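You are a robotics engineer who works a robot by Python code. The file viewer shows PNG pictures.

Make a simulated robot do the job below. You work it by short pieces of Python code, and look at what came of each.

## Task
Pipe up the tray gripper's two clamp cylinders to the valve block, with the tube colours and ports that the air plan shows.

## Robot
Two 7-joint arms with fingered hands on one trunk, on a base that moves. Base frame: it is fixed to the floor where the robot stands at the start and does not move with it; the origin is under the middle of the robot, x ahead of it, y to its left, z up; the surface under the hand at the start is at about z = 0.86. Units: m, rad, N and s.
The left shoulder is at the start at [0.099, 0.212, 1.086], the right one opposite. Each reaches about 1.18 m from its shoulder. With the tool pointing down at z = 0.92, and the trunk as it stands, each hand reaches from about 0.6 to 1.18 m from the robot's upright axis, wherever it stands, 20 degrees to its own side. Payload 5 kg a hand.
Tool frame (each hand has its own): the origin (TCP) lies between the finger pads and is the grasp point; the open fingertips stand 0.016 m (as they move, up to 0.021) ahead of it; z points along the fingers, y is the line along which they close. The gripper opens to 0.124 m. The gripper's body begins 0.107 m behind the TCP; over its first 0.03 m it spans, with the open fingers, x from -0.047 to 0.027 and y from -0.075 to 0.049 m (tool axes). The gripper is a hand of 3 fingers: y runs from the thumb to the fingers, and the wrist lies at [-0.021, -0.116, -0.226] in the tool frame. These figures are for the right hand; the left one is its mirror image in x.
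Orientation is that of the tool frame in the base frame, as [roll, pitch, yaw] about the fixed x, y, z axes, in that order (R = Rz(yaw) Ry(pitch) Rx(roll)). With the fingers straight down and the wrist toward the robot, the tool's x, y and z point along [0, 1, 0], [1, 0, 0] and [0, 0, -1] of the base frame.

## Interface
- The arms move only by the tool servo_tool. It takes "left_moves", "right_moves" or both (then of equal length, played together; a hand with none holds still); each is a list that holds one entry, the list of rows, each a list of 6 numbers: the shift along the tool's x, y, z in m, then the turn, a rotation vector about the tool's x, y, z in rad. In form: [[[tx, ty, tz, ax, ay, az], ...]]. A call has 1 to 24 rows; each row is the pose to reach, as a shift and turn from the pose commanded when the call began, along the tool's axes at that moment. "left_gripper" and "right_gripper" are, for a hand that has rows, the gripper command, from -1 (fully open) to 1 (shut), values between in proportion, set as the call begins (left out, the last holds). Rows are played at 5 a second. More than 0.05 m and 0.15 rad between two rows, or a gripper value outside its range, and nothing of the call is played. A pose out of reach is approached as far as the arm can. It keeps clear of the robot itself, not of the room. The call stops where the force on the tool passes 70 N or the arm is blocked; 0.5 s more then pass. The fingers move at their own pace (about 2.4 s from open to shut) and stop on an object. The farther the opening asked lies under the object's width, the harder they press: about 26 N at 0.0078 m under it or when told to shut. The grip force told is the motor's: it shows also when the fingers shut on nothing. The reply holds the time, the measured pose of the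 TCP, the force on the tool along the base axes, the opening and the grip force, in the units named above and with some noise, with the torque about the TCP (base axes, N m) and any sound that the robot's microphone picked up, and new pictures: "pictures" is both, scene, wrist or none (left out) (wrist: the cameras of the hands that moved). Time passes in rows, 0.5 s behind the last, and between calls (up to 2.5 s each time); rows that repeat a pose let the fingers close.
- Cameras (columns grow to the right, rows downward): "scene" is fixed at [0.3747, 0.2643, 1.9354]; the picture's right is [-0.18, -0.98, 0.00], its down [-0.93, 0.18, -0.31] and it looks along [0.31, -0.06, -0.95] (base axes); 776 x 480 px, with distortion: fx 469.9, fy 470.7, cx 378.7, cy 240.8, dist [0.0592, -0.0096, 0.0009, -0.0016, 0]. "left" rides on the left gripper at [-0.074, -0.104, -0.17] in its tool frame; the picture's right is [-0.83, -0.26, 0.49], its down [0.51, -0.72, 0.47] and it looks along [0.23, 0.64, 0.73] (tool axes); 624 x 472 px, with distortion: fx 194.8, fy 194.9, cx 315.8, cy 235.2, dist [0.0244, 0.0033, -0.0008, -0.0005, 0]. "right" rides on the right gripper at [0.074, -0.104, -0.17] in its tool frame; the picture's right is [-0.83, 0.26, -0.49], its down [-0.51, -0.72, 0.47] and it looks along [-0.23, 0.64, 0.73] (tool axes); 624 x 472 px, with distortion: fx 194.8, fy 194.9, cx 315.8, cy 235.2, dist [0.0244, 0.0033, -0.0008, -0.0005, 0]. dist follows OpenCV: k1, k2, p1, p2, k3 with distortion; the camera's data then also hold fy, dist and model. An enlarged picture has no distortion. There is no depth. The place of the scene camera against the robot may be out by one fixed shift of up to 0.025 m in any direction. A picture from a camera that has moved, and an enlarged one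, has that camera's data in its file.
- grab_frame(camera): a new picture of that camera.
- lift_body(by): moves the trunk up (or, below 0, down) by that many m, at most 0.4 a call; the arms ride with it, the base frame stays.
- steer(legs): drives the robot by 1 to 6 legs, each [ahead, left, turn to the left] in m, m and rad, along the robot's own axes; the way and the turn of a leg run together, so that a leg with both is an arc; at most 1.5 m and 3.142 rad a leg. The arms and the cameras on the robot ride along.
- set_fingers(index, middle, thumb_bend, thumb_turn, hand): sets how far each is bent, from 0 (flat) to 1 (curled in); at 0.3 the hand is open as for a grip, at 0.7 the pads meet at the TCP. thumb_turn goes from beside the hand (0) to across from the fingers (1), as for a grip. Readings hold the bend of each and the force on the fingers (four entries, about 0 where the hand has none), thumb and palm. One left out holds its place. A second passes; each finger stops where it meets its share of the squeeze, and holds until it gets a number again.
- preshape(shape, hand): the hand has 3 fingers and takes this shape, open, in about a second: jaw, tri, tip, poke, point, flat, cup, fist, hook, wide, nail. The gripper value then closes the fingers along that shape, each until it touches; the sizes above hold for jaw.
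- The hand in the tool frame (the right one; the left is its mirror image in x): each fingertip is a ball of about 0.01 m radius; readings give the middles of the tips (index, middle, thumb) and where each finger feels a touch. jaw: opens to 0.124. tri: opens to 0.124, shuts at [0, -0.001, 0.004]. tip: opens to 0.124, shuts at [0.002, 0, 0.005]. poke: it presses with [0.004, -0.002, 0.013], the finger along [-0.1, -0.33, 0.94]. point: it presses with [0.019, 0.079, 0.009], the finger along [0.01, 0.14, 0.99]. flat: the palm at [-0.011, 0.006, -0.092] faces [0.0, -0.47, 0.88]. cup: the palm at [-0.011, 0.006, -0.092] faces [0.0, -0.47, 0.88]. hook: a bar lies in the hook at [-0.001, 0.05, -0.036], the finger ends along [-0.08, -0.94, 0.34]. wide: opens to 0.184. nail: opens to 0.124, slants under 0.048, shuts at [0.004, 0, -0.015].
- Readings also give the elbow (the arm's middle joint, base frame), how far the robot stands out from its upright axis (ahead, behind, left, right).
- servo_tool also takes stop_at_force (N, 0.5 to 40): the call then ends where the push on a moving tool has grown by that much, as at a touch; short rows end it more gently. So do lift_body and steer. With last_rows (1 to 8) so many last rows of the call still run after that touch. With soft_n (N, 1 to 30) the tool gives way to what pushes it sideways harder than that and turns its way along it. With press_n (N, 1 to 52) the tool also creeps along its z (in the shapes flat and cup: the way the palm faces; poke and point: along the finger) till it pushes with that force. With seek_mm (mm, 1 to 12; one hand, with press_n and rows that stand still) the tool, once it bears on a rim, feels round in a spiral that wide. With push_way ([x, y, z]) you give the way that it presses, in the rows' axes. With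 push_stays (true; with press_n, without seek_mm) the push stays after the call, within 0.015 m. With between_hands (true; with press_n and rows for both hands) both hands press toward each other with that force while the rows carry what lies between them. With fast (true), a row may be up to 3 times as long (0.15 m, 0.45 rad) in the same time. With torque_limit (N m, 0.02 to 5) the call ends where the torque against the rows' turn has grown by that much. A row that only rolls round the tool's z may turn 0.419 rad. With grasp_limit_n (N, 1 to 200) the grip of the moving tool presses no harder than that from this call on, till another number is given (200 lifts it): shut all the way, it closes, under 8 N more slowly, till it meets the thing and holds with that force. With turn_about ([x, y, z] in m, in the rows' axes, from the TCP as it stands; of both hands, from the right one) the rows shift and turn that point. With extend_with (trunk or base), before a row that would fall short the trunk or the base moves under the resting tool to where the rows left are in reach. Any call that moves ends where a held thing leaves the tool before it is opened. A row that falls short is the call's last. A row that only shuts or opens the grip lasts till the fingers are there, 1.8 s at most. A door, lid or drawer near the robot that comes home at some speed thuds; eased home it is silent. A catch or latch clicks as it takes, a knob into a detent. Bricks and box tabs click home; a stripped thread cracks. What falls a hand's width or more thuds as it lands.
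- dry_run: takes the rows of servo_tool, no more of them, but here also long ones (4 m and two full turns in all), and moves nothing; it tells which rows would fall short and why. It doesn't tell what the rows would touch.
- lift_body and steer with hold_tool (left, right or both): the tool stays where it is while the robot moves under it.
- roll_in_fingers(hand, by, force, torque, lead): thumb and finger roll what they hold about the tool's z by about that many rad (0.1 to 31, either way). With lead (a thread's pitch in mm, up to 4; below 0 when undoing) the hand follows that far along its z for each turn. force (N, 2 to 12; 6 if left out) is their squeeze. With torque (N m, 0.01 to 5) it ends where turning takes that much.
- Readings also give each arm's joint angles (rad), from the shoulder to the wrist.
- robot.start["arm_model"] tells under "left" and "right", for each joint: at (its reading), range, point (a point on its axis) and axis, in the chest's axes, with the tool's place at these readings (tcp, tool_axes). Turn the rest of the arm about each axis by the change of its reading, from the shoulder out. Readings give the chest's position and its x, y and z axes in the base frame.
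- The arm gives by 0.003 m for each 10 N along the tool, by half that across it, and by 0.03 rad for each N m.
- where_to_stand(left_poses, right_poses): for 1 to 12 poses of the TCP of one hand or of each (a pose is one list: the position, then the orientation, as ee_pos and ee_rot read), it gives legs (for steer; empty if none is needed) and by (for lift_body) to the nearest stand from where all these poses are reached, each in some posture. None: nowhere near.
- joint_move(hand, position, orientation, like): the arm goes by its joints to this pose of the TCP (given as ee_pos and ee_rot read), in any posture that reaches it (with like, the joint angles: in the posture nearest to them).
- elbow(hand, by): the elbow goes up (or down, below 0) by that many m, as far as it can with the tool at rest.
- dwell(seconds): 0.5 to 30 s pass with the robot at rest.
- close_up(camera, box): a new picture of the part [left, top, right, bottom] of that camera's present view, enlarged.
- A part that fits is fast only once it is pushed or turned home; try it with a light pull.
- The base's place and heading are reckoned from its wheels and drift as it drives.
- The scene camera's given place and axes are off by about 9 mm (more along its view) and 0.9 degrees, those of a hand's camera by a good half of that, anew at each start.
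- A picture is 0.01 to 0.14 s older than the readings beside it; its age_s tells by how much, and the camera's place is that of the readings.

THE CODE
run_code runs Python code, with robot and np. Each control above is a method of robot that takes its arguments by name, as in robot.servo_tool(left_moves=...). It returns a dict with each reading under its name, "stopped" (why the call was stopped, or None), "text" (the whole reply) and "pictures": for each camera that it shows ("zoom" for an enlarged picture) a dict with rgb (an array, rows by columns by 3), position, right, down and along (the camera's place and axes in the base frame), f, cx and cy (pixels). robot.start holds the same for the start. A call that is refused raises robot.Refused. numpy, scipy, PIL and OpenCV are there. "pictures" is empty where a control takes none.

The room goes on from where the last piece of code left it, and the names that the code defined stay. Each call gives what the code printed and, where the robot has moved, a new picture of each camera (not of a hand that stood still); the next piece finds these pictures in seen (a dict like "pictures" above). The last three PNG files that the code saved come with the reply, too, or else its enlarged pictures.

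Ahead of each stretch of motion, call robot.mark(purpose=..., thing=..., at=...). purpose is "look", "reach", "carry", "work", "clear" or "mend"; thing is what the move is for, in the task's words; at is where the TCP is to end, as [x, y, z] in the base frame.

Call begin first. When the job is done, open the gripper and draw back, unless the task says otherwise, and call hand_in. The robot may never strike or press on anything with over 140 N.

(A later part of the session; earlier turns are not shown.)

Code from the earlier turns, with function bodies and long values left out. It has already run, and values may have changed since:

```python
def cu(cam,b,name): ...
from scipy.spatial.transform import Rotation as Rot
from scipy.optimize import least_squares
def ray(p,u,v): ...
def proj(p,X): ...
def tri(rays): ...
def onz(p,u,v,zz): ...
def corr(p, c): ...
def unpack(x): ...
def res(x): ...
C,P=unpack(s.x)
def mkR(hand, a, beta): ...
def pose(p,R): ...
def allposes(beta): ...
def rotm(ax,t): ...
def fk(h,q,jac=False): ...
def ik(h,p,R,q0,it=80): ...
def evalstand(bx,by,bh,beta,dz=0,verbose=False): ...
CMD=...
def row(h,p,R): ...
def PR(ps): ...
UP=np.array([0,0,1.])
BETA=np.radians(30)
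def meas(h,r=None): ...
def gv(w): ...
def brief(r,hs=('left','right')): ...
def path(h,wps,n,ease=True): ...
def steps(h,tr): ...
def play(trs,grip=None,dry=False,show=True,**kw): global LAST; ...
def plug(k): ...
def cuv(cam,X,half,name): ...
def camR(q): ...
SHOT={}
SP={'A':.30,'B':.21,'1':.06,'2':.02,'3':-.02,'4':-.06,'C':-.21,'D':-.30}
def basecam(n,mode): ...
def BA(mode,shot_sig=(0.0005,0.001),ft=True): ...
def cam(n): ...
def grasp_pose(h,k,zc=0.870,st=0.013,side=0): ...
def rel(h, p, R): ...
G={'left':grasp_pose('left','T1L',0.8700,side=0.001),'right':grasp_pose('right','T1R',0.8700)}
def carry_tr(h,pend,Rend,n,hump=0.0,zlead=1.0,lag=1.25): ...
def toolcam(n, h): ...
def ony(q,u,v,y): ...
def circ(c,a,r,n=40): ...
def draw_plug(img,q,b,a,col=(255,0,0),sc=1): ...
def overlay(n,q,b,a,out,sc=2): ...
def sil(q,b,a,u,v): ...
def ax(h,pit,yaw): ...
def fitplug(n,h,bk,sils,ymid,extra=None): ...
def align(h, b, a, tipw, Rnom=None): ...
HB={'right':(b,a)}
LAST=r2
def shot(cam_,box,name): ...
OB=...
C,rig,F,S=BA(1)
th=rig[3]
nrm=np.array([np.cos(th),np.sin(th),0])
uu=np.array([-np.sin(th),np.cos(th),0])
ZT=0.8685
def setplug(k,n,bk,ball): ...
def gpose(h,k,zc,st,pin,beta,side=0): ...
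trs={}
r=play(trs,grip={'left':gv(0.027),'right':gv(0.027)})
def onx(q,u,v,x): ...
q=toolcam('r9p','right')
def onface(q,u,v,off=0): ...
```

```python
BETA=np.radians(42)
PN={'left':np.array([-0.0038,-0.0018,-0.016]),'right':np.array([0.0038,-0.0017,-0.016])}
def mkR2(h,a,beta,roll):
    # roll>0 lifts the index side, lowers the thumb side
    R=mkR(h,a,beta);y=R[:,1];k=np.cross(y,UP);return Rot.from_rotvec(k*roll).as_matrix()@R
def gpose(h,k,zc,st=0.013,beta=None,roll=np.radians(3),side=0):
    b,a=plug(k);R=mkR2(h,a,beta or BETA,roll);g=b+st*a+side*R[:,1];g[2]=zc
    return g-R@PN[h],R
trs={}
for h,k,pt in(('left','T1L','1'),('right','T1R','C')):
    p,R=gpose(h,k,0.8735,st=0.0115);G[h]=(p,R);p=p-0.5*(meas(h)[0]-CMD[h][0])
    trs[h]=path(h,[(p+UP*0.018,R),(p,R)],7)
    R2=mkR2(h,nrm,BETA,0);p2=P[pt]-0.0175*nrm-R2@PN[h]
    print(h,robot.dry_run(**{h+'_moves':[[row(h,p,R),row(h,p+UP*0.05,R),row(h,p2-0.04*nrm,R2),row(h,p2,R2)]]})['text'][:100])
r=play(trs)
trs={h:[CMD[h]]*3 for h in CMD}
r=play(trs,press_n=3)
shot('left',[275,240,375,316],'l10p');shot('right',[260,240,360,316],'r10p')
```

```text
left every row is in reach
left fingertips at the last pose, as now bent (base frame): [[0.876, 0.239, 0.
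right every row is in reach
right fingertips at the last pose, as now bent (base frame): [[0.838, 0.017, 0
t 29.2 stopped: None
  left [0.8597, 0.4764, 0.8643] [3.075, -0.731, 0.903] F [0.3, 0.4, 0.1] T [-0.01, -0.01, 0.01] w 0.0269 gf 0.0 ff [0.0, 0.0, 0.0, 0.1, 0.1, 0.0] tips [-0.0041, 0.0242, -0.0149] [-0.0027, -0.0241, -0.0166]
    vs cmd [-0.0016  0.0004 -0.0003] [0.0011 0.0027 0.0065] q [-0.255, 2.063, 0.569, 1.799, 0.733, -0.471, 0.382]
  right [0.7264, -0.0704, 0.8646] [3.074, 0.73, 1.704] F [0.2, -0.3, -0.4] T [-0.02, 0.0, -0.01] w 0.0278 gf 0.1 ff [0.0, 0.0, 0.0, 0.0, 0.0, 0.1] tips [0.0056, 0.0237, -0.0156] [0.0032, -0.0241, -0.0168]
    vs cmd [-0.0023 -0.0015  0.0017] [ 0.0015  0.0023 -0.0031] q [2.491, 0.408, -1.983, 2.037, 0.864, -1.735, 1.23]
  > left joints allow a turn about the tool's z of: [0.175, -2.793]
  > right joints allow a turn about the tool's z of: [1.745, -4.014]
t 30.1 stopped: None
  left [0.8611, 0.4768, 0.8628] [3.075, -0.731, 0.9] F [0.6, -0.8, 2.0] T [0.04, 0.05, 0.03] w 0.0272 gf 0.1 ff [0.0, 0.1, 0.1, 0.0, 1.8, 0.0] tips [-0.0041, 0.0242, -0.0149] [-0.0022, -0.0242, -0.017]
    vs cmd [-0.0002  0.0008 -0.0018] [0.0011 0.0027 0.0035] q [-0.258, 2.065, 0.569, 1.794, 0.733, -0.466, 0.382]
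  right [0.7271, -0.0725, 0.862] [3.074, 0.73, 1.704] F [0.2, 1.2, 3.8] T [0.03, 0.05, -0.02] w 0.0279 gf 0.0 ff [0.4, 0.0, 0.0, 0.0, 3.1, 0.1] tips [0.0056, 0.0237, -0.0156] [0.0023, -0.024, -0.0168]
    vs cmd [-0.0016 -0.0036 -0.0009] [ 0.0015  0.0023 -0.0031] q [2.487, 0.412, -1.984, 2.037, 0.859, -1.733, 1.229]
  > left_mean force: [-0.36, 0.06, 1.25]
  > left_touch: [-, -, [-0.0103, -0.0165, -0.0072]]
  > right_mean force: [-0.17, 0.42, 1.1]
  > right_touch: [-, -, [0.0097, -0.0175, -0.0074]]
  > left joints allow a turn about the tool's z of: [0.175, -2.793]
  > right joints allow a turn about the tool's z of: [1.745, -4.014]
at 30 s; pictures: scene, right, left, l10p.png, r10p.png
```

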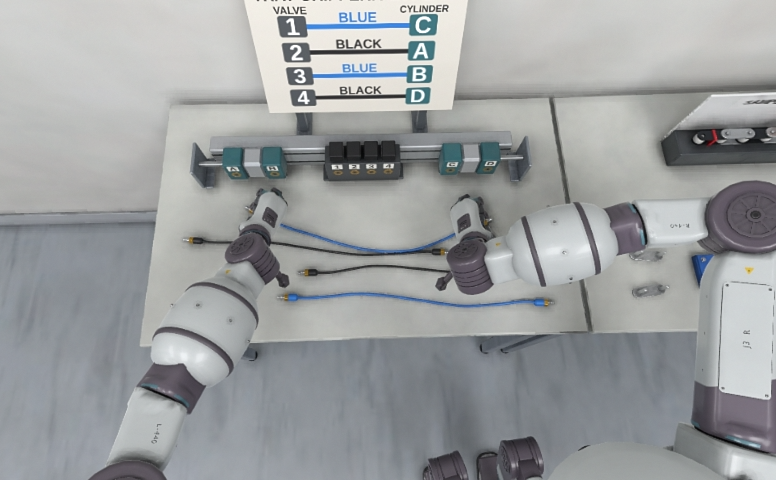

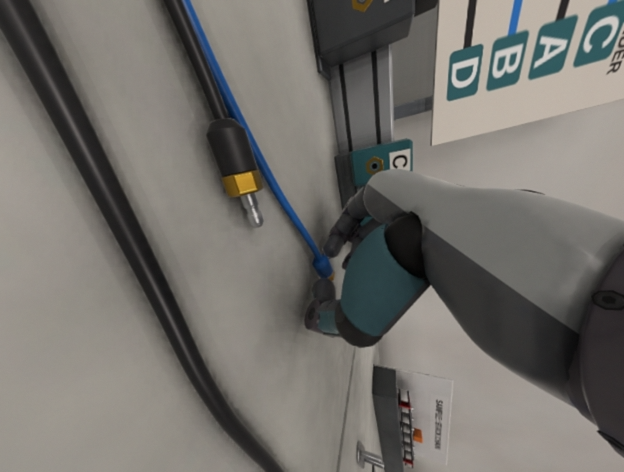

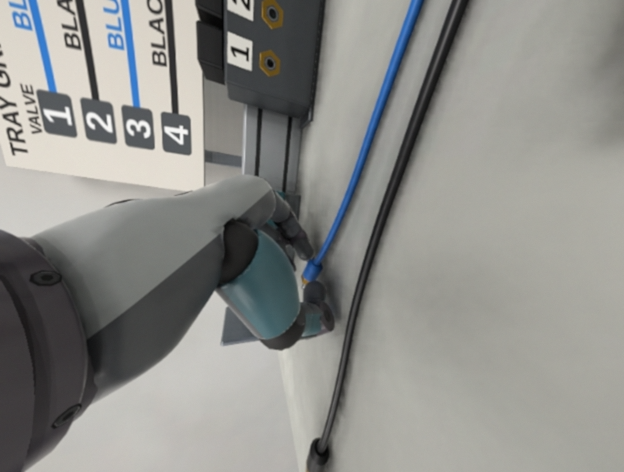

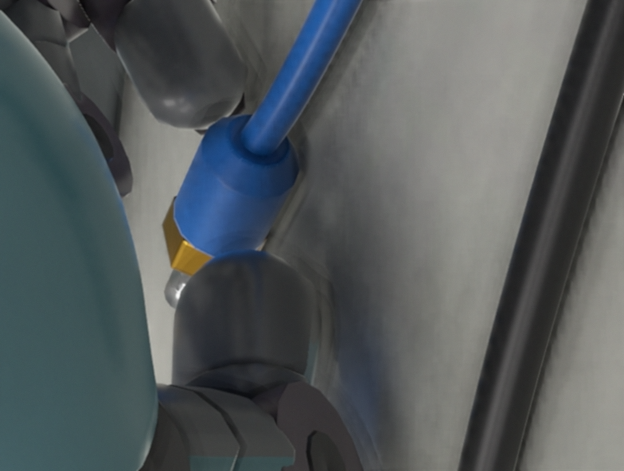

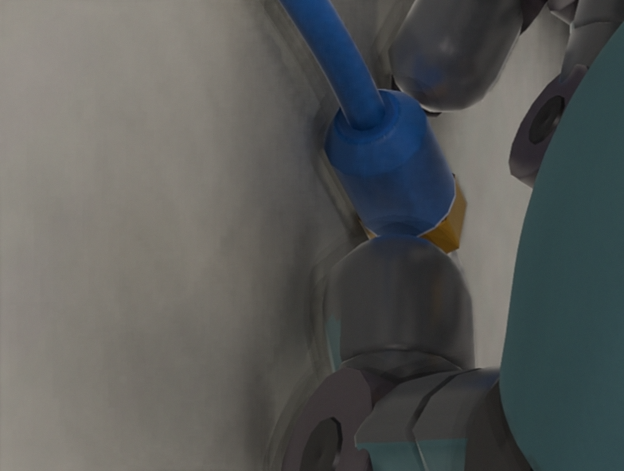

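```python
def rep(n,h,u,v,y):
    b=ony(toolcam(n,h),u,v,y);a=ax(h,BETA,0);dn=np.array([-np.sign(a[0])*np.sin(BETA),0,np.cos(BETA)])
    t=np.array(LAST[h+'_fingertips']);m=(t[0]+t[2])/2
    print(n,'bk',b,'station',round((m-b)@a,4),'below pinch',round((b-m)@dn,4));return b
for n,h,u,v in[('l10p','left',262,140),('r10p','right',363,115)]:
    X=onz(cam(n),u,v,ZT);p,R=meas(h);y=(R.T@(X-p))[1];rep(n,h,u,v,y)
trs={h:[CMD[h]]*5 for h in CMD}
r=play(trs,grip={'left':1,'right':1},press_n=3,grasp_limit_n=5)
shot('left',[275,240,375,316],'l11p');shot('right',[260,240,360,316],'r11p')
```

```text
l10p bk [-0.0162 -0.0009 -0.0223] station 0.0139 below pinch 0.004
r10p bk [ 0.02   -0.0035 -0.0269] station 0.0191 below pinch 0.0028
t 32.1 stopped: None
  left [0.8616, 0.4767, 0.863] [3.074, -0.729, 0.901] F [-0.8, -0.6, 3.9] T [-0.05, 0.0, -0.03] w 0.0116 gf 5.5 ff [8.2, 0.1, 0.1, 0.0, 4.4, 0.1] tips [-0.0054, 0.0141, -0.0151] [-0.0033, -0.0182, -0.0168]
    vs cmd [ 0.0005 -0.0001  0.0002] [-0.002   0.0007  0.0003] q [-0.26, 2.065, 0.571, 1.792, 0.733, -0.463, 0.382]
  right [0.7273, -0.0724, 0.8626] [3.07, 0.728, 1.7] F [2.1, -0.2, 4.6] T [0.06, -0.02, -0.04] w 0.0109 gf 4.6 ff [8.6, 0.0, 0.1, 0.0, 3.4, 0.1] tips [0.0064, 0.0146, -0.0137] [0.0028, -0.0176, -0.017]
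    vs cmd [0.0002 0.0001 0.0006] [ 0.0024 -0.0027 -0.0013] q [2.489, 0.414, -1.983, 2.037, 0.857, -1.733, 1.23]
  > left_mean force: [0.01, -0.47, 3.44]
  > left_touch: [[-0.0082, 0.0068, -0.0069], -, [-0.0025, -0.0101, -0.0122]]
  > right_mean force: [1.16, -0.05, 5.12]
  > right_touch: [[0.008, 0.0071, -0.0081], -, [0.0039, -0.0094, -0.0124]]
  > left joints allow a turn about the tool's z of: [0.175, -2.793]
  > right joints allow a turn about the tool's z of: [1.745, -4.014]
at 32 s; pictures: scene, right, left, l11p.png, r11p.png
```

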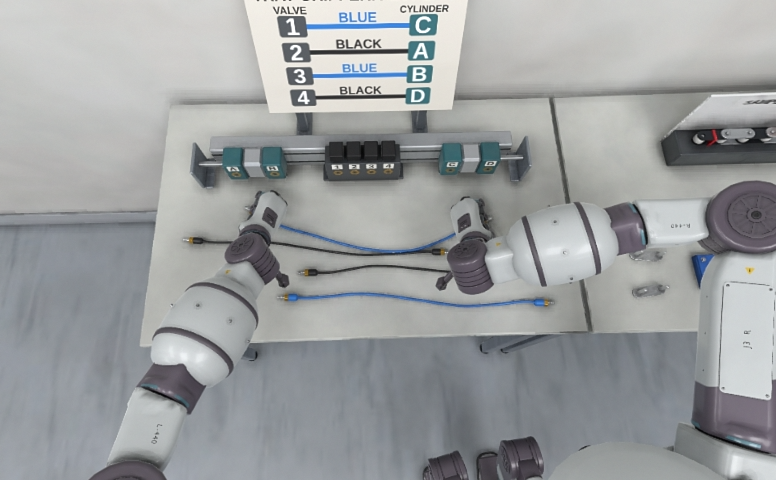

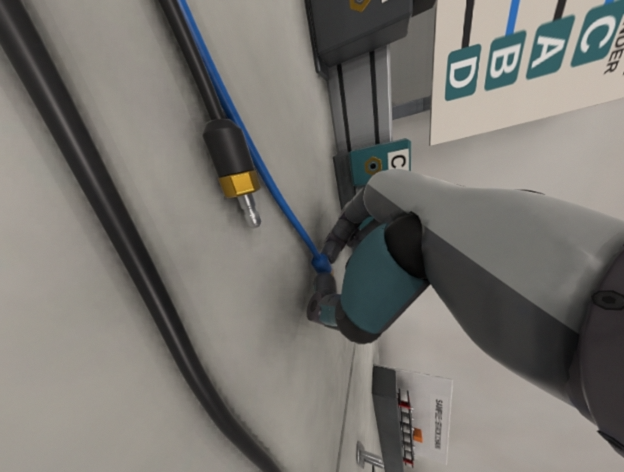

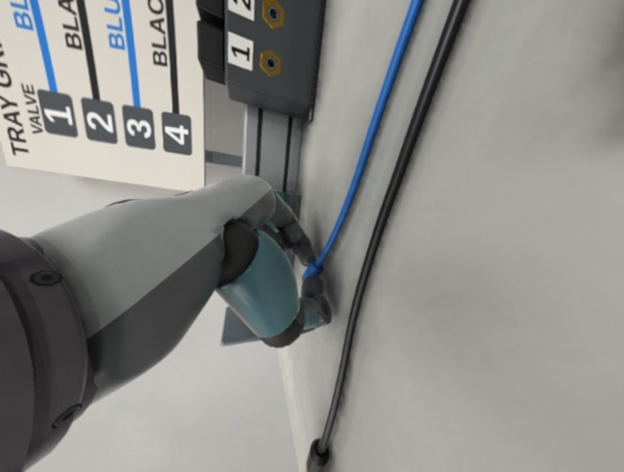

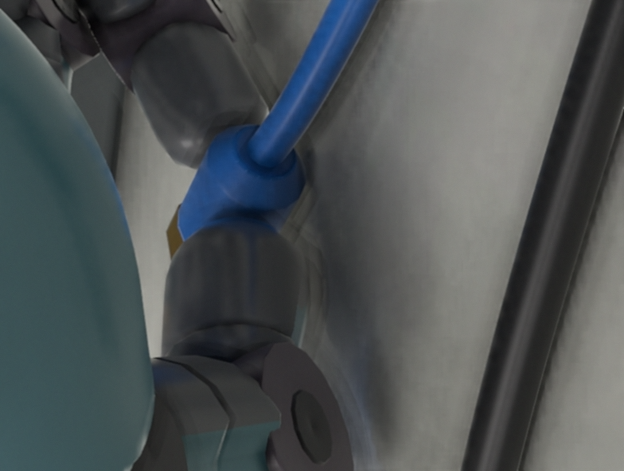

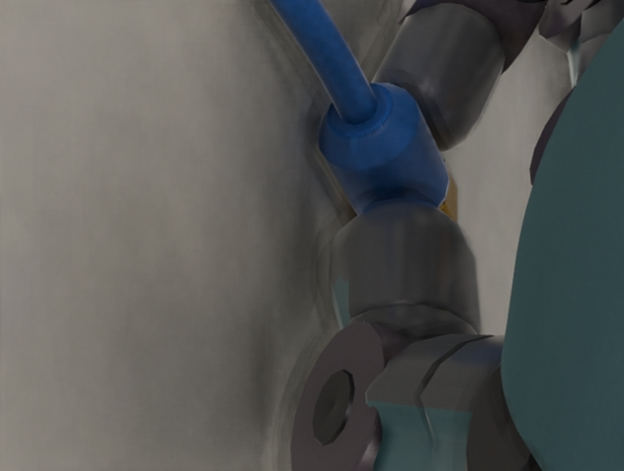

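```python
rep('l11p','left',268,152,-0.002);rep('r11p','right',358,109,-0.0015)
trs={h:[(CMD[h][0]+UP*d,CMD[h][1]) for d in(0.004,0.011,0.018)] for h in CMD}
r=play(trs)
print(r['text'].count('touch'))
shot('left',[275,240,355,300],'l12p');shot('right',[280,240,360,300],'r12p')
```

```text
l11p bk [-0.0158 -0.002  -0.0203] station 0.0114 below pinch 0.0044
r11p bk [ 0.0202 -0.0015 -0.0247] station 0.0179 below pinch 0.0035
t 33.2 stopped: None
  left [0.8618, 0.4778, 0.8773] [3.076, -0.731, 0.899] F [0.1, -0.3, 0.2] T [0.02, 0.03, 0.02] w 0.0101 gf 2.7 ff [2.4, 0.0, 0.0, 0.0, 2.5, 0.0] tips [-0.0059, 0.0139, -0.0139] [-0.0026, -0.0175, -0.0165]
    vs cmd [ 0.0002  0.0011 -0.0037] [ 0.0025 -0.0001 -0.0007] q [-0.213, 2.07, 0.545, 1.798, 0.78, -0.464, 0.349]
  right [0.7278, -0.0725, 0.8788] [3.079, 0.73, 1.71] F [1.0, -0.4, -0.8] T [0.0, 0.0, 0.02] w 0.0097 gf 3.3 ff [3.1, 0.0, 0.1, 0.0, 3.0, 0.1] tips [0.0046, 0.0141, -0.0147] [0.0031, -0.0176, -0.0159]
    vs cmd [ 0.0005 -0.0001 -0.0018] [-0.0029  0.0064  0.004 ] q [2.505, 0.421, -1.962, 2.042, 0.878, -1.744, 1.208]
  > left_touch: [[-0.0062, 0.0062, -0.0142], -, [-0.0041, -0.0089, -0.0135]]
  > right_touch: [[0.0054, 0.0062, -0.0127], -, [0.004, -0.0107, -0.0131]]
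  > left joints allow a turn about the tool's z of: [0.175, -2.793]
  > right joints allow a turn about the tool's z of: [1.745, -4.014]
2
at 33 s; pictures: scene, right, left, l12p.png, r12p.png
```

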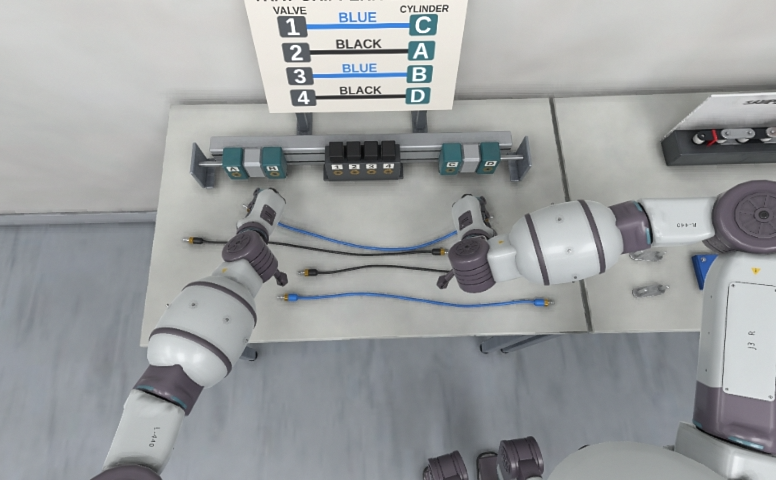

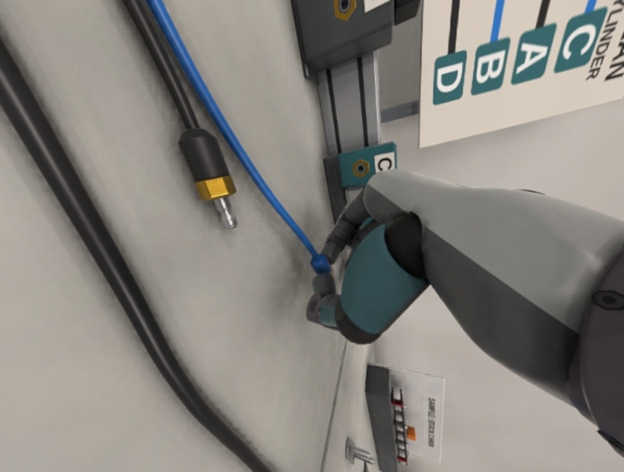

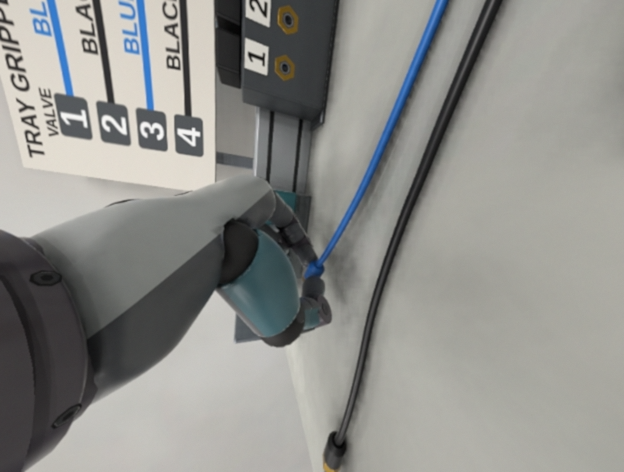

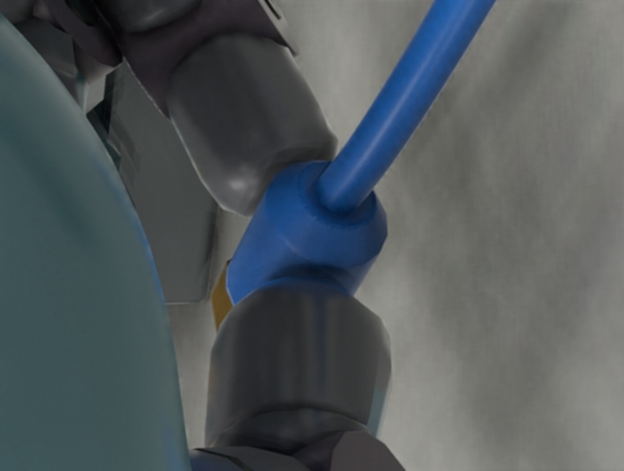

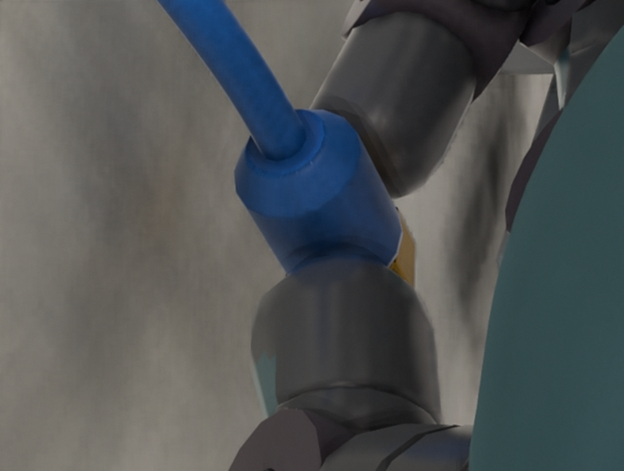

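```python
trs={}
for h,pt in(('left','1'),('right','C')):
    R=mkR2(h,nrm,BETA,np.radians(3));trs[h]=carry_tr(h,P[pt]-0.08*nrm+UP*0.06-R@PN[h],R,16,zlead=2.5,lag=1.5)
play(trs,dry=True)
robot.mark(purpose='carry',thing='blue tube to valve port 1 and cylinder port C',at=list(map(float,P['1']-0.03*nrm)))
r=play(trs,grasp_limit_n=15)
shot('left',[275,240,355,300],'l13p');shot('right',[280,240,360,300],'r13p')
```

```text
{'left': array([0.02 , 0.081]), 'right': array([0.011, 0.097])}
every row is in reach
left fingertips at the last pose, as now bent (base frame): [[0.814, 0.257, 0.97], [0.798, 0.28, 1.02], [0.821, 0.288, 0.972]]
right fingertips at the last pose, as now bent (base frame): [[0.777, 0.021, 0.972], [0.753, 0.005, 1.021], [0.772, -0.011, 0.973]]
t 36.9 stopped: None
  left [0.8305, 0.2667, 0.9627] [3.078, -0.734, -0.124] F [-1.2, -0.6, -0.5] T [0.02, -0.08, 0.0] w 0.0093 gf 7.0 ff [6.5, 0.1, 0.0, 0.1, 6.5, 0.0] tips [-0.0059, 0.0139, -0.0139] [-0.0026, -0.0175, -0.0165]
    vs cmd [-0.0006 -0.0006 -0.0033] [ 0.0048 -0.0028  0.0008] q [-0.016, 2.403, 0.281, 1.73, 0.374, 0.557, 0.527]
  right [0.7877, 0.0052, 0.965] [3.073, 0.734, 2.93] F [1.0, -0.5, 0.2] T [0.06, -0.03, -0.01] w 0.0092 gf 6.7 ff [6.6, 0.0, 0.0, 0.0, 6.6, 0.0] tips [0.0046, 0.0141, -0.0147] [0.0031, -0.0176, -0.0159]
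    vs cmd [ 0.0008 -0.0003 -0.001 ] [-0.0018 -0.0019  0.0016] q [2.653, 0.686, -1.984, 2.023, 0.984, -0.592, 0.134]
  > left_touch: [[-0.0029, 0.006, -0.0103], -, [-0.002, -0.01, -0.0113]]
  > right_touch: [[0.0022, 0.0072, -0.0089], -, [0.0028, -0.0095, -0.0092]]
  > left joints allow a turn about the tool's z of: [4.014, -0.873]
  > right joints allow a turn about the tool's z of: [1.92, -3.491]
at 37 s; pictures: scene, right, left, l13p.png, r13p.png
```

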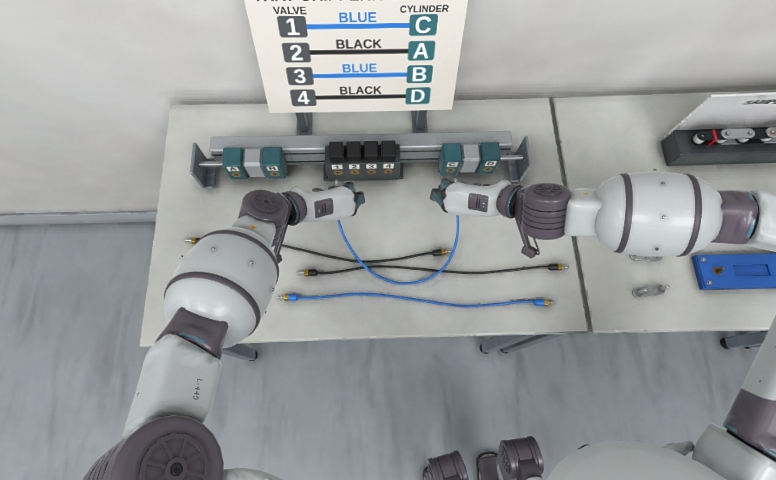

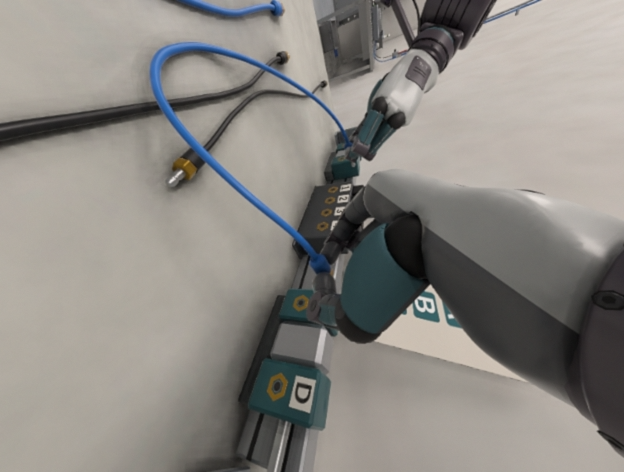

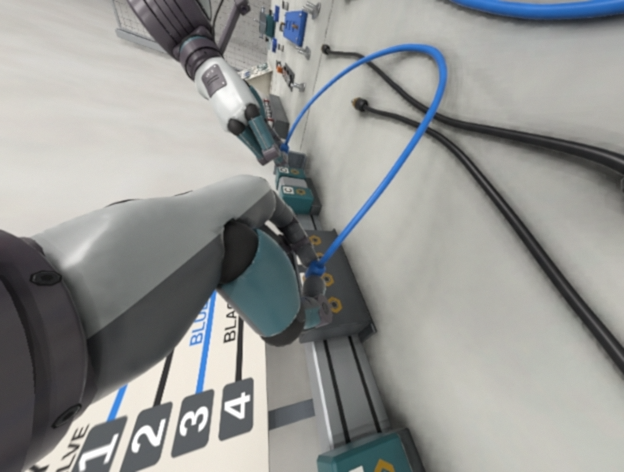

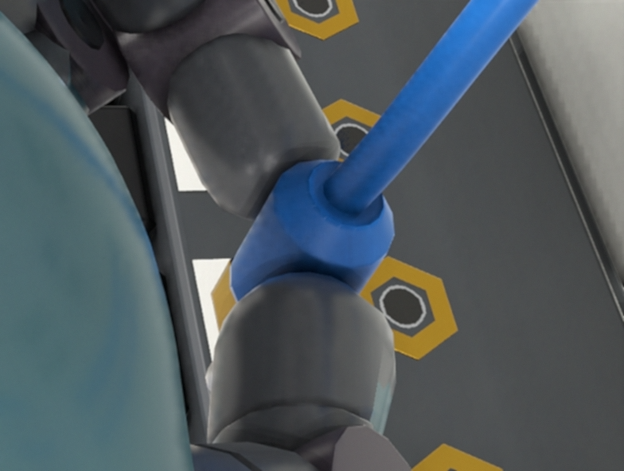

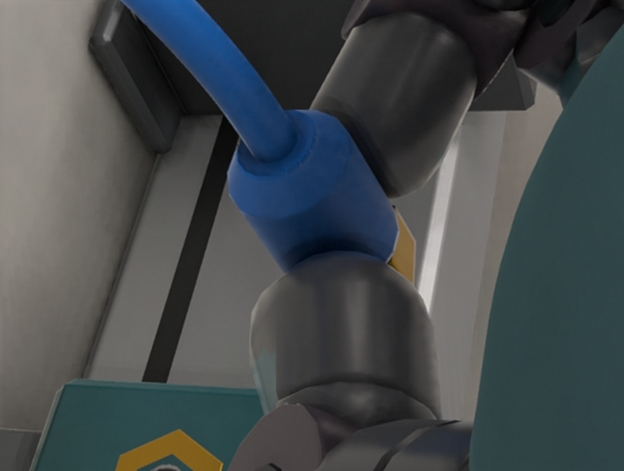

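```python
shot('left',[255,125,315,170],'l13o');shot('right',[325,130,385,175],'r13o')
shot('scene',[310,165,490,290],'s13')
```

```text
at 37 s; pictures: l13o.png, r13o.png, s13.png
```

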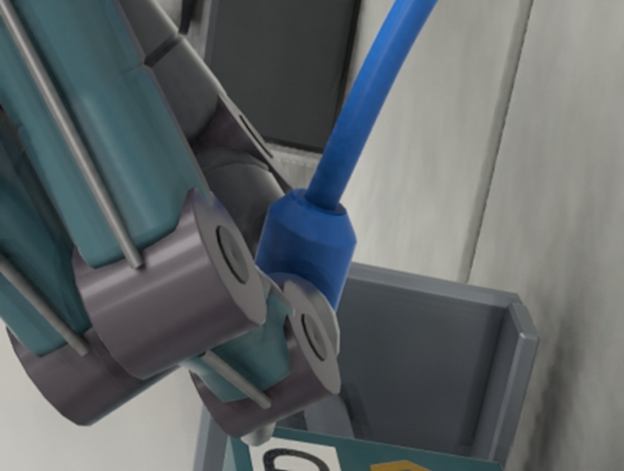

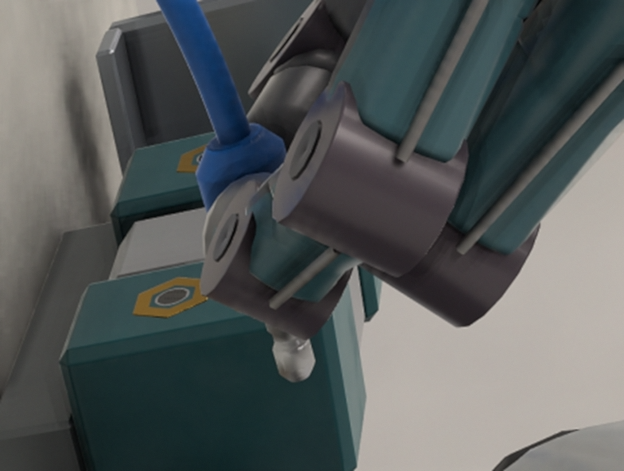

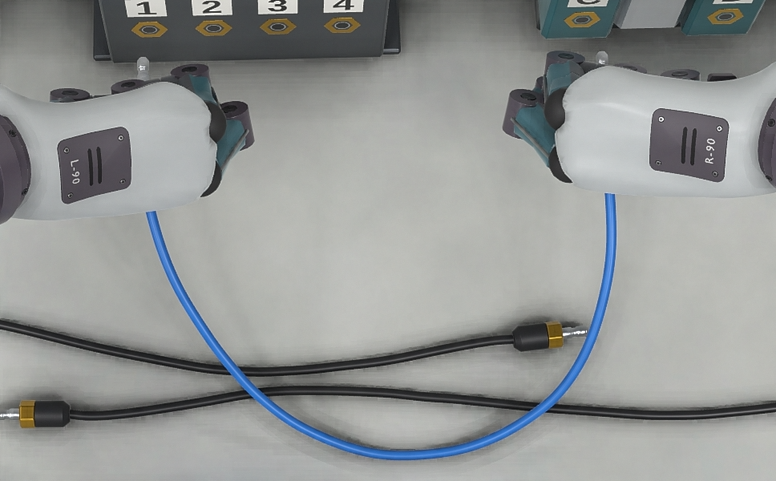

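```python
SHOT['s13']=('scene','s',None)
for n in('l13p','l13o'):SHOT[n]=('left','l13',SHOT[n][2])
for n in('r13p','r13o'):SHOT[n]=('right','r13',SHOT[n][2])
OB+=[('2','l13p',402,306,1.5),('B','r13o',172,297,2)]
C,rig,F,S=BA(1,shot_sig=(0.0007,0.002))
for k in SP:P[k]=F[k]
th=rig[3];nrm=np.array([np.cos(th),np.sin(th),0]);uu=np.array([-np.sin(th),np.cos(th),0])
def fitheld(h,own,bk,sils,others,ymid=None):
    # others: (zoom, 'bk'|'ball', u, v, sigma)
    q=toolcam(own,h);p,R=SHOT[own][2];t=np.array(LAST[h+'_fingertips']);m=(t[0]+t[2])/2
    cams={o[0]:cam(o[0]) for o in others}
    def f(x):
        b=x[:3];a=ax(h,x[3],x[4]);off=x[5:8]
        r=list((proj(q,b)[0]-bk)/2.5)+[(sil(q,b,a,u,v)-0.0082)/0.0003 for u,v in sils]
        st=(m-b)@a;r+=[((b+st*a)[1]-m[1])/0.0007,x[4]/0.06,(x[3]-BETA)/0.2]+list(off/0.0008)
        for n,k,u,v,sg in others:
            X=p+off+R@(b+(0.0437 if k=='ball' else 0)*a);r+=list((proj(cams[n],X)[0]-[u,v])/sg)
        return r
    s=least_squares(f,[0.016*(1 if h=='right' else -1),0,-0.022,BETA,0,0,0,0]);b=s.x[:3];a=ax(h,*s.x[3:5])
    dn=np.array([-np.sign(a[0])*np.sin(BETA),0,np.cos(BETA)]);aw=R@a
    print(h,'bk',b,'pitch,yaw',np.degrees(s.x[3:5]).round(1),'tip',b+0.0472*a,'station',round((m-b)@a,4),'below',round((b+((m-b)@a)*a-m)@dn,4),'off',s.x[5:]);print('  res',np.round(s.fun,1))
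    tw=p+R@(b+0.0472*a);print('  world tip s,d,z',np.array([(tw-rig[:3])@uu,(tw-rig[:3])@nrm,tw[2]-rig[2]]),'axis yaw,elev',np.degrees([np.arcsin(aw@uu),np.arcsin(aw[2])]).round(1))
    HB[h]=(b,a);return b,a
fitheld('left','l13p',(354,197),[(272,188),(234,265),(388,256),(362,292)],[('r13o','bk',232,137,3),('r13o','ball',294,360,2),('s13','ball',143,66,1)])
fitheld('right','r13p',(268,143),[(238,208),(281,268),(352,134),(396,215)],[('l13o','bk',322,200,3),('l13o','ball',258,428,3),('s13','ball',601,60,1)])
overlay('l13p',toolcam('l13p','left'),*HB['left'],'o1.png',sc=1);overlay('r13p',toolcam('r13p','right'),*HB['right'],'o2.png',sc=1)
```

```text
mode 1 cost 17.39 max 1.51 rig [ 0.8871  0.1992  0.9152 -0.1674] sd [0.0005 0.0005 0.0006 0.0017 0.0009] zt,Lb,Lt [0.8682 0.0267 0.0472]
[[-0.0077 -0.0058  0.002   0.0026  0.012   0.0081]
 [-0.0012 -0.0004  0.0013 -0.0001 -0.0042  0.0032]
 [-0.0007  0.0018  0.0038 -0.0017 -0.0075 -0.0002]]
left bk [-0.0173 -0.0026 -0.0192] pitch,yaw [37.   0.5] tip [ 0.0204 -0.0022  0.0092] station 0.0128 below 0.0047 off [-0.0005  0.      0.0005]
  res [-1.5 -1.3  1.5 -1.1 -0.4 -0.7 -1.   0.1 -0.4 -0.6  0.   0.6 -0.4 -0.5 -0.5 -0.   0.  -1.3]
  world tip s,d,z [ 0.0597 -0.0458  0.0543] axis yaw,elev [-0.2  5.2]
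right bk [ 0.0215 -0.0013 -0.0223] pitch,yaw [36.3  1.4] tip [-0.0166 -0.0001  0.0057] station 0.0183 below 0.0048 off [ 0.0003  0.0002 -0.0006]
  res [ 1.7 -1.  -0.8 -0.8  1.3 -0.4  1.3  0.4 -0.5  0.4  0.3 -0.8  0.2 -0.7  0.3 -1.3 -0.7 -2. ]
  world tip s,d,z [-0.2083 -0.0497  0.0567] axis yaw,elev [1.2 5.9]
at 37 s; pictures: o1.png, o2.png
```

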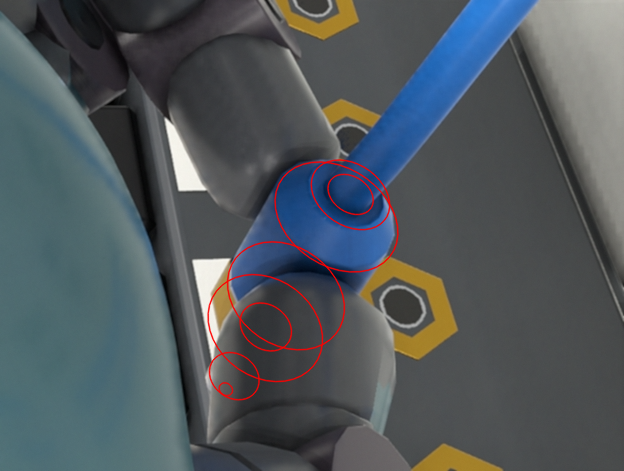

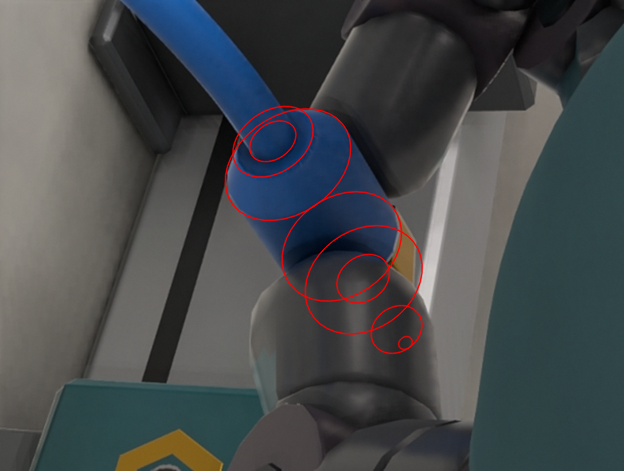

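```python
def align(h,tipw,roll=np.radians(3),frac=1.0,beta=None):
    b,a=HB[h];R=mkR2(h,nrm,beta or BETA,roll)
    aw=R@a;k=np.cross(aw,nrm);nk=np.linalg.norm(k)
    if nk>1e-6:R=Rot.from_rotvec(frac*k/nk*np.arcsin(nk)).as_matrix()@R
    return tipw-R@(b+0.0472*a),R
def tipsdz(h,pt):
    p,R=meas(h);b,a=HB[h];t=p+R@(b+0.0472*a)-P[pt];aw=R@a
    print(h,'tip vs port',pt,'s,d,z mm',np.round(1000*np.array([t@uu,t@nrm,t[2]]),1),'yaw,elev',np.degrees([np.arcsin(aw@uu),np.arcsin(aw[2])]).round(1));return t
trs={}
for h,pt in(('left','1'),('right','C')):
    p,R=align(h,P[pt]-0.006*nrm,frac=0.7);p=p-0.5*(meas(h)[0]-CMD[h][0])
    trs[h]=path(h,[(p-0.012*nrm+UP*0.006,R),(p,R)],8)
r=play(trs,grasp_limit_n=26)
tipsdz('left','1');tipsdz('right','C')
shot('left',[275,240,355,300],'l14p');shot('right',[280,240,360,300],'r14p')
shot('scene',[315,150,485,215],'s14')
```

```text
t 39.1 stopped: None
  left [0.8688, 0.2619, 0.909] [3.077, -0.672, -0.125] F [0.5, -0.5, -0.6] T [-0.01, -0.06, 0.0] w 0.0091 gf 11.7 ff [10.2, 0.0, 0.1, 0.0, 10.2, 0.0] tips [-0.0059, 0.0139, -0.0139] [-0.0026, -0.0175, -0.0165]
    vs cmd [-0.0009  0.0012 -0.0025] [ 0.0014 -0.0019 -0.0038] q [-0.209, 2.414, 0.41, 1.592, 0.253, 0.581, 0.639]
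  right [0.8293, -0.003, 0.9083] [3.084, 0.665, 2.926] F [0.1, -0.4, -0.8] T [0.0, 0.01, -0.01] w 0.0082 gf 11.5 ff [10.3, 0.0, 0.0, 0.0, 10.3, 0.0] tips [0.0051, 0.0141, -0.0144] [0.0031, -0.0176, -0.0159]
    vs cmd [-0.0004  0.0003 -0.0017] [-0.0069 -0.0018  0.0044] q [2.585, 0.644, -2.04, 1.888, 1.058, -0.494, 0.052]
  > left_touch: [[-0.0022, 0.0065, -0.0087], -, [0.0, -0.01, -0.0088]]
  > right_touch: [[0.0018, 0.0065, -0.0081], -, [0.0011, -0.0095, -0.0089]]
  > left joints allow a turn about the tool's z of: [4.014, -3.665]
  > right joints allow a turn about the tool's z of: [2.094, -0.175]
left tip vs port 1 s,d,z mm [ 1.3 -6.9 -0.8] yaw,elev [-0.3  1.6]
right tip vs port C s,d,z mm [ 0.4 -6.8 -1.1] yaw,elev [0.6 1.9]
at 39 s; pictures: scene, right, left, l14p.png, r14p.png, s14.png
```

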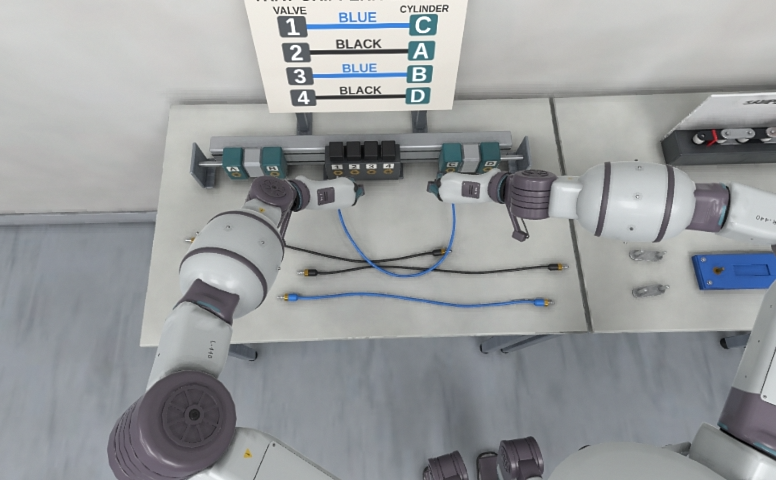

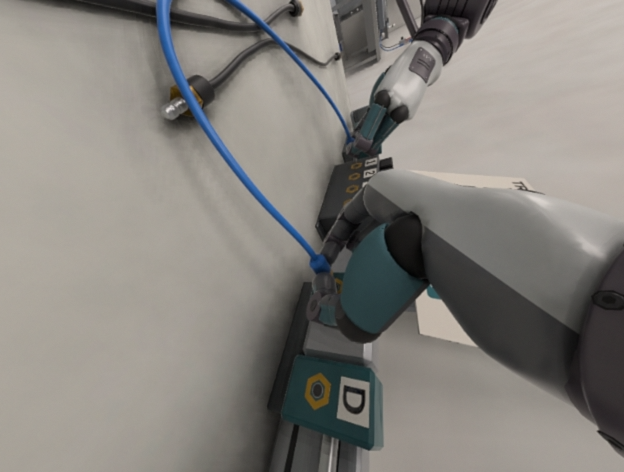

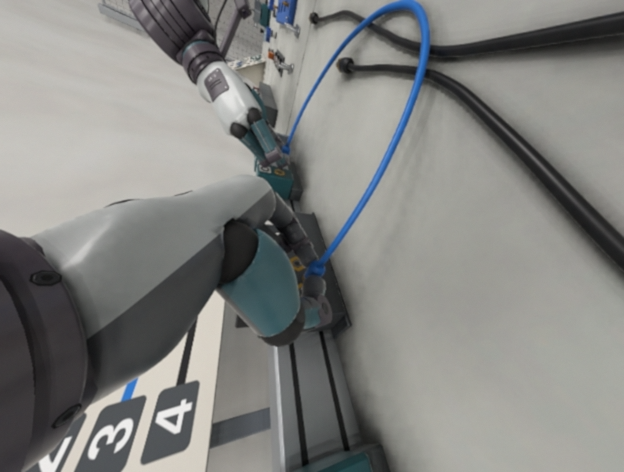

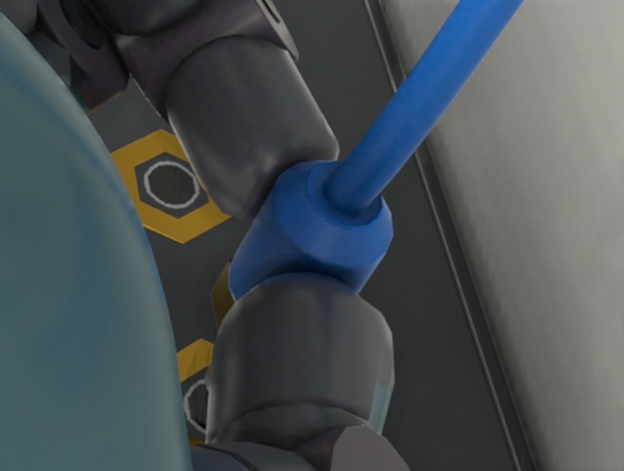

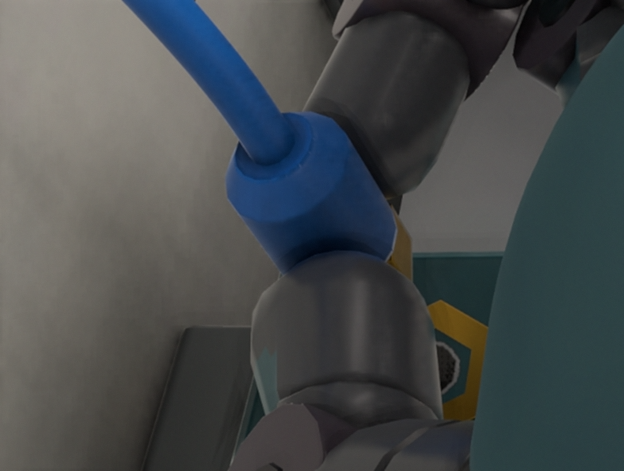

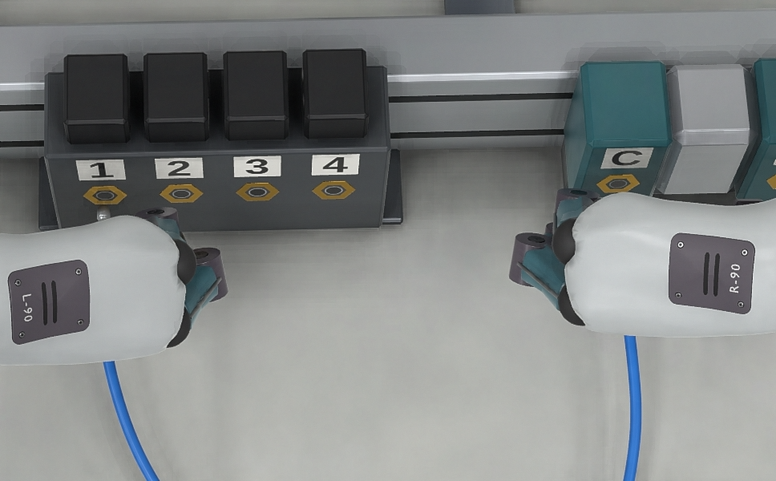

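```python
def shotat(cam_,X,half,name):
    cuv(cam_,X,half,name);SHOT[name]=(cam_,name,None if cam_=='scene' else meas(cam_));return name
shotat('left',P['C']-0.02*nrm,30,'l14o');shotat('right',P['1']-0.02*nrm,30,'r14o')
```

```text
at 39 s; pictures: l14o.png, r14o.png
```

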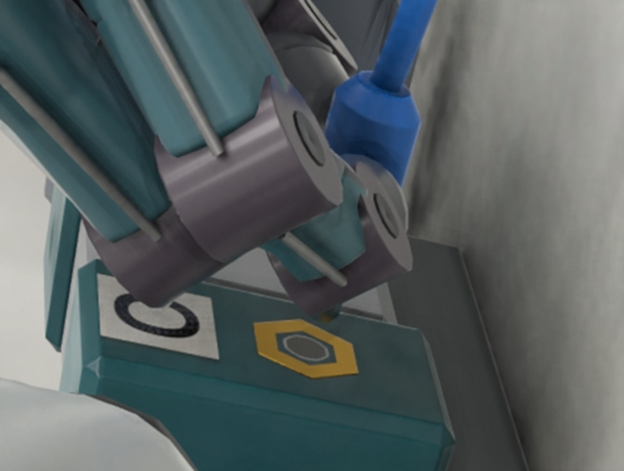

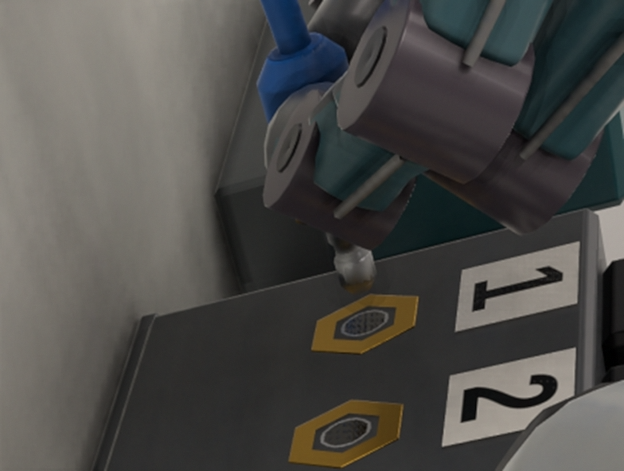

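```python
def relray(n,feat,hole,pt):
    q=cam(n);d=proj(q,P[pt])[0]-np.array(hole);return ray(q,*(np.array(feat)+d)),d
def sdz(X,pt):
    t=X-P[pt];return np.round(1000*np.array([t@uu,t@nrm,t[2]]),1)
r1,d1=relray('r14o',(355,270),(365,323),'1');r2,d2=relray('s14',(103,215),(105,195),'1')
X,e=tri([r1,r2]);print('left ball',sdz(X,'1'),e,d1,d2)
r1,d1=relray('l14o',(327,319),(307,348),'C');print(d1)
for s_ in(-0.001,0,0.001,0.002):
    o,d=r1;t=((P['C']+s_*uu-o)@uu)/(d@uu);print('right tip',sdz(o+t*d,'C'))
print(proj(cam('r14p'),P['C']),proj(cam('l14p'),P['1']),proj(cam('l14p'),P['2']))
```

```text
left ball [  0.9 -11.1   0.2] [np.float64(0.0005364571128413936), np.float64(0.0005364571128415773)] [ 1.2267 -2.434 ] [-0.4442  0.5154]
[-3.3629 -3.5215]
right tip [-1.  -6.4 -2.7]
right tip [ 0.  -6.9 -2.5]
right tip [ 1.  -7.4 -2.2]
right tip [ 2.  -7.9 -2. ]
[[426.3753 370.3376]] [[204.8639 404.915 ]] [[164.0831 181.7982]]
at 39 s; pictures: none, as the robot has not moved
```

```python
robot.mark(purpose='work',thing='blue tube plugs into ports 1 and C',at=list(map(float,CMD['left'][0]+0.024*nrm)))
cor={'left':-0.0009*uu-0.0001*UP,'right':-0.0002*uu+0.0022*UP}
trs={h:[(CMD[h][0]+cor[h]*f+nrm*d,CMD[h][1]) for f,d in((0.8,0.002),(1,0.005),(1,0.008),(1,0.011),(1,0.014))] for h in cor}
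r=play(trs,stop_at_force=5)
tipsdz('left','1');tipsdz('right','C')
shotat('left',P['C']-0.02*nrm,30,'l15o');shotat('right',P['1']-0.02*nrm,30,'r15o');shot('scene',[315,150,485,215],'s15')
```

```text
t 40.7 stopped: None
  left [0.8807, 0.2582, 0.9095] [3.077, -0.672, -0.123] F [-4.8, 1.9, -0.1] T [0.0, -0.02, 0.02] w 0.0091 gf 21.7 ff [14.9, 0.0, 0.0, 0.1, 14.6, 0.1] tips [-0.0064, 0.0128, -0.0149] [-0.0026, -0.0175, -0.0165]
    vs cmd [-0.0027  0.0007 -0.0019] [ 0.0014 -0.0019 -0.0018] q [-0.241, 2.412, 0.461, 1.555, 0.194, 0.588, 0.693]
  right [0.8418, -0.0048, 0.9099] [3.085, 0.661, 2.928] F [-2.6, 2.3, -0.7] T [0.0, 0.01, 0.02] w 0.0081 gf 20.8 ff [13.3, 0.1, 0.0, 0.0, 12.4, 0.0] tips [0.0051, 0.0141, -0.0144] [0.0031, -0.0176, -0.0159]
    vs cmd [-0.0016  0.001  -0.0023] [-0.0068  0.0023  0.0058] q [2.597, 0.634, -2.049, 1.855, 1.11, -0.473, 0.005]
  > left_touch: [[-0.0014, 0.0059, -0.0087], -, [-0.0002, -0.0106, -0.0066]]
  > right_touch: [[0.0019, 0.0071, -0.0085], -, [0.0012, -0.0099, -0.0088]]
  > left joints allow a turn about the tool's z of: [4.014, -3.84]
  > right joints allow a turn about the tool's z of: [2.094, -0.175]
left tip vs port 1 s,d,z mm [-0.3  5.5 -0.3] yaw,elev [-0.2  1.6]
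right tip vs port C s,d,z mm [0.8 5.8 0.4] yaw,elev [0.7 1.7]
at 41 s; pictures: scene, right, left, l15o.png, r15o.png, s15.png
```

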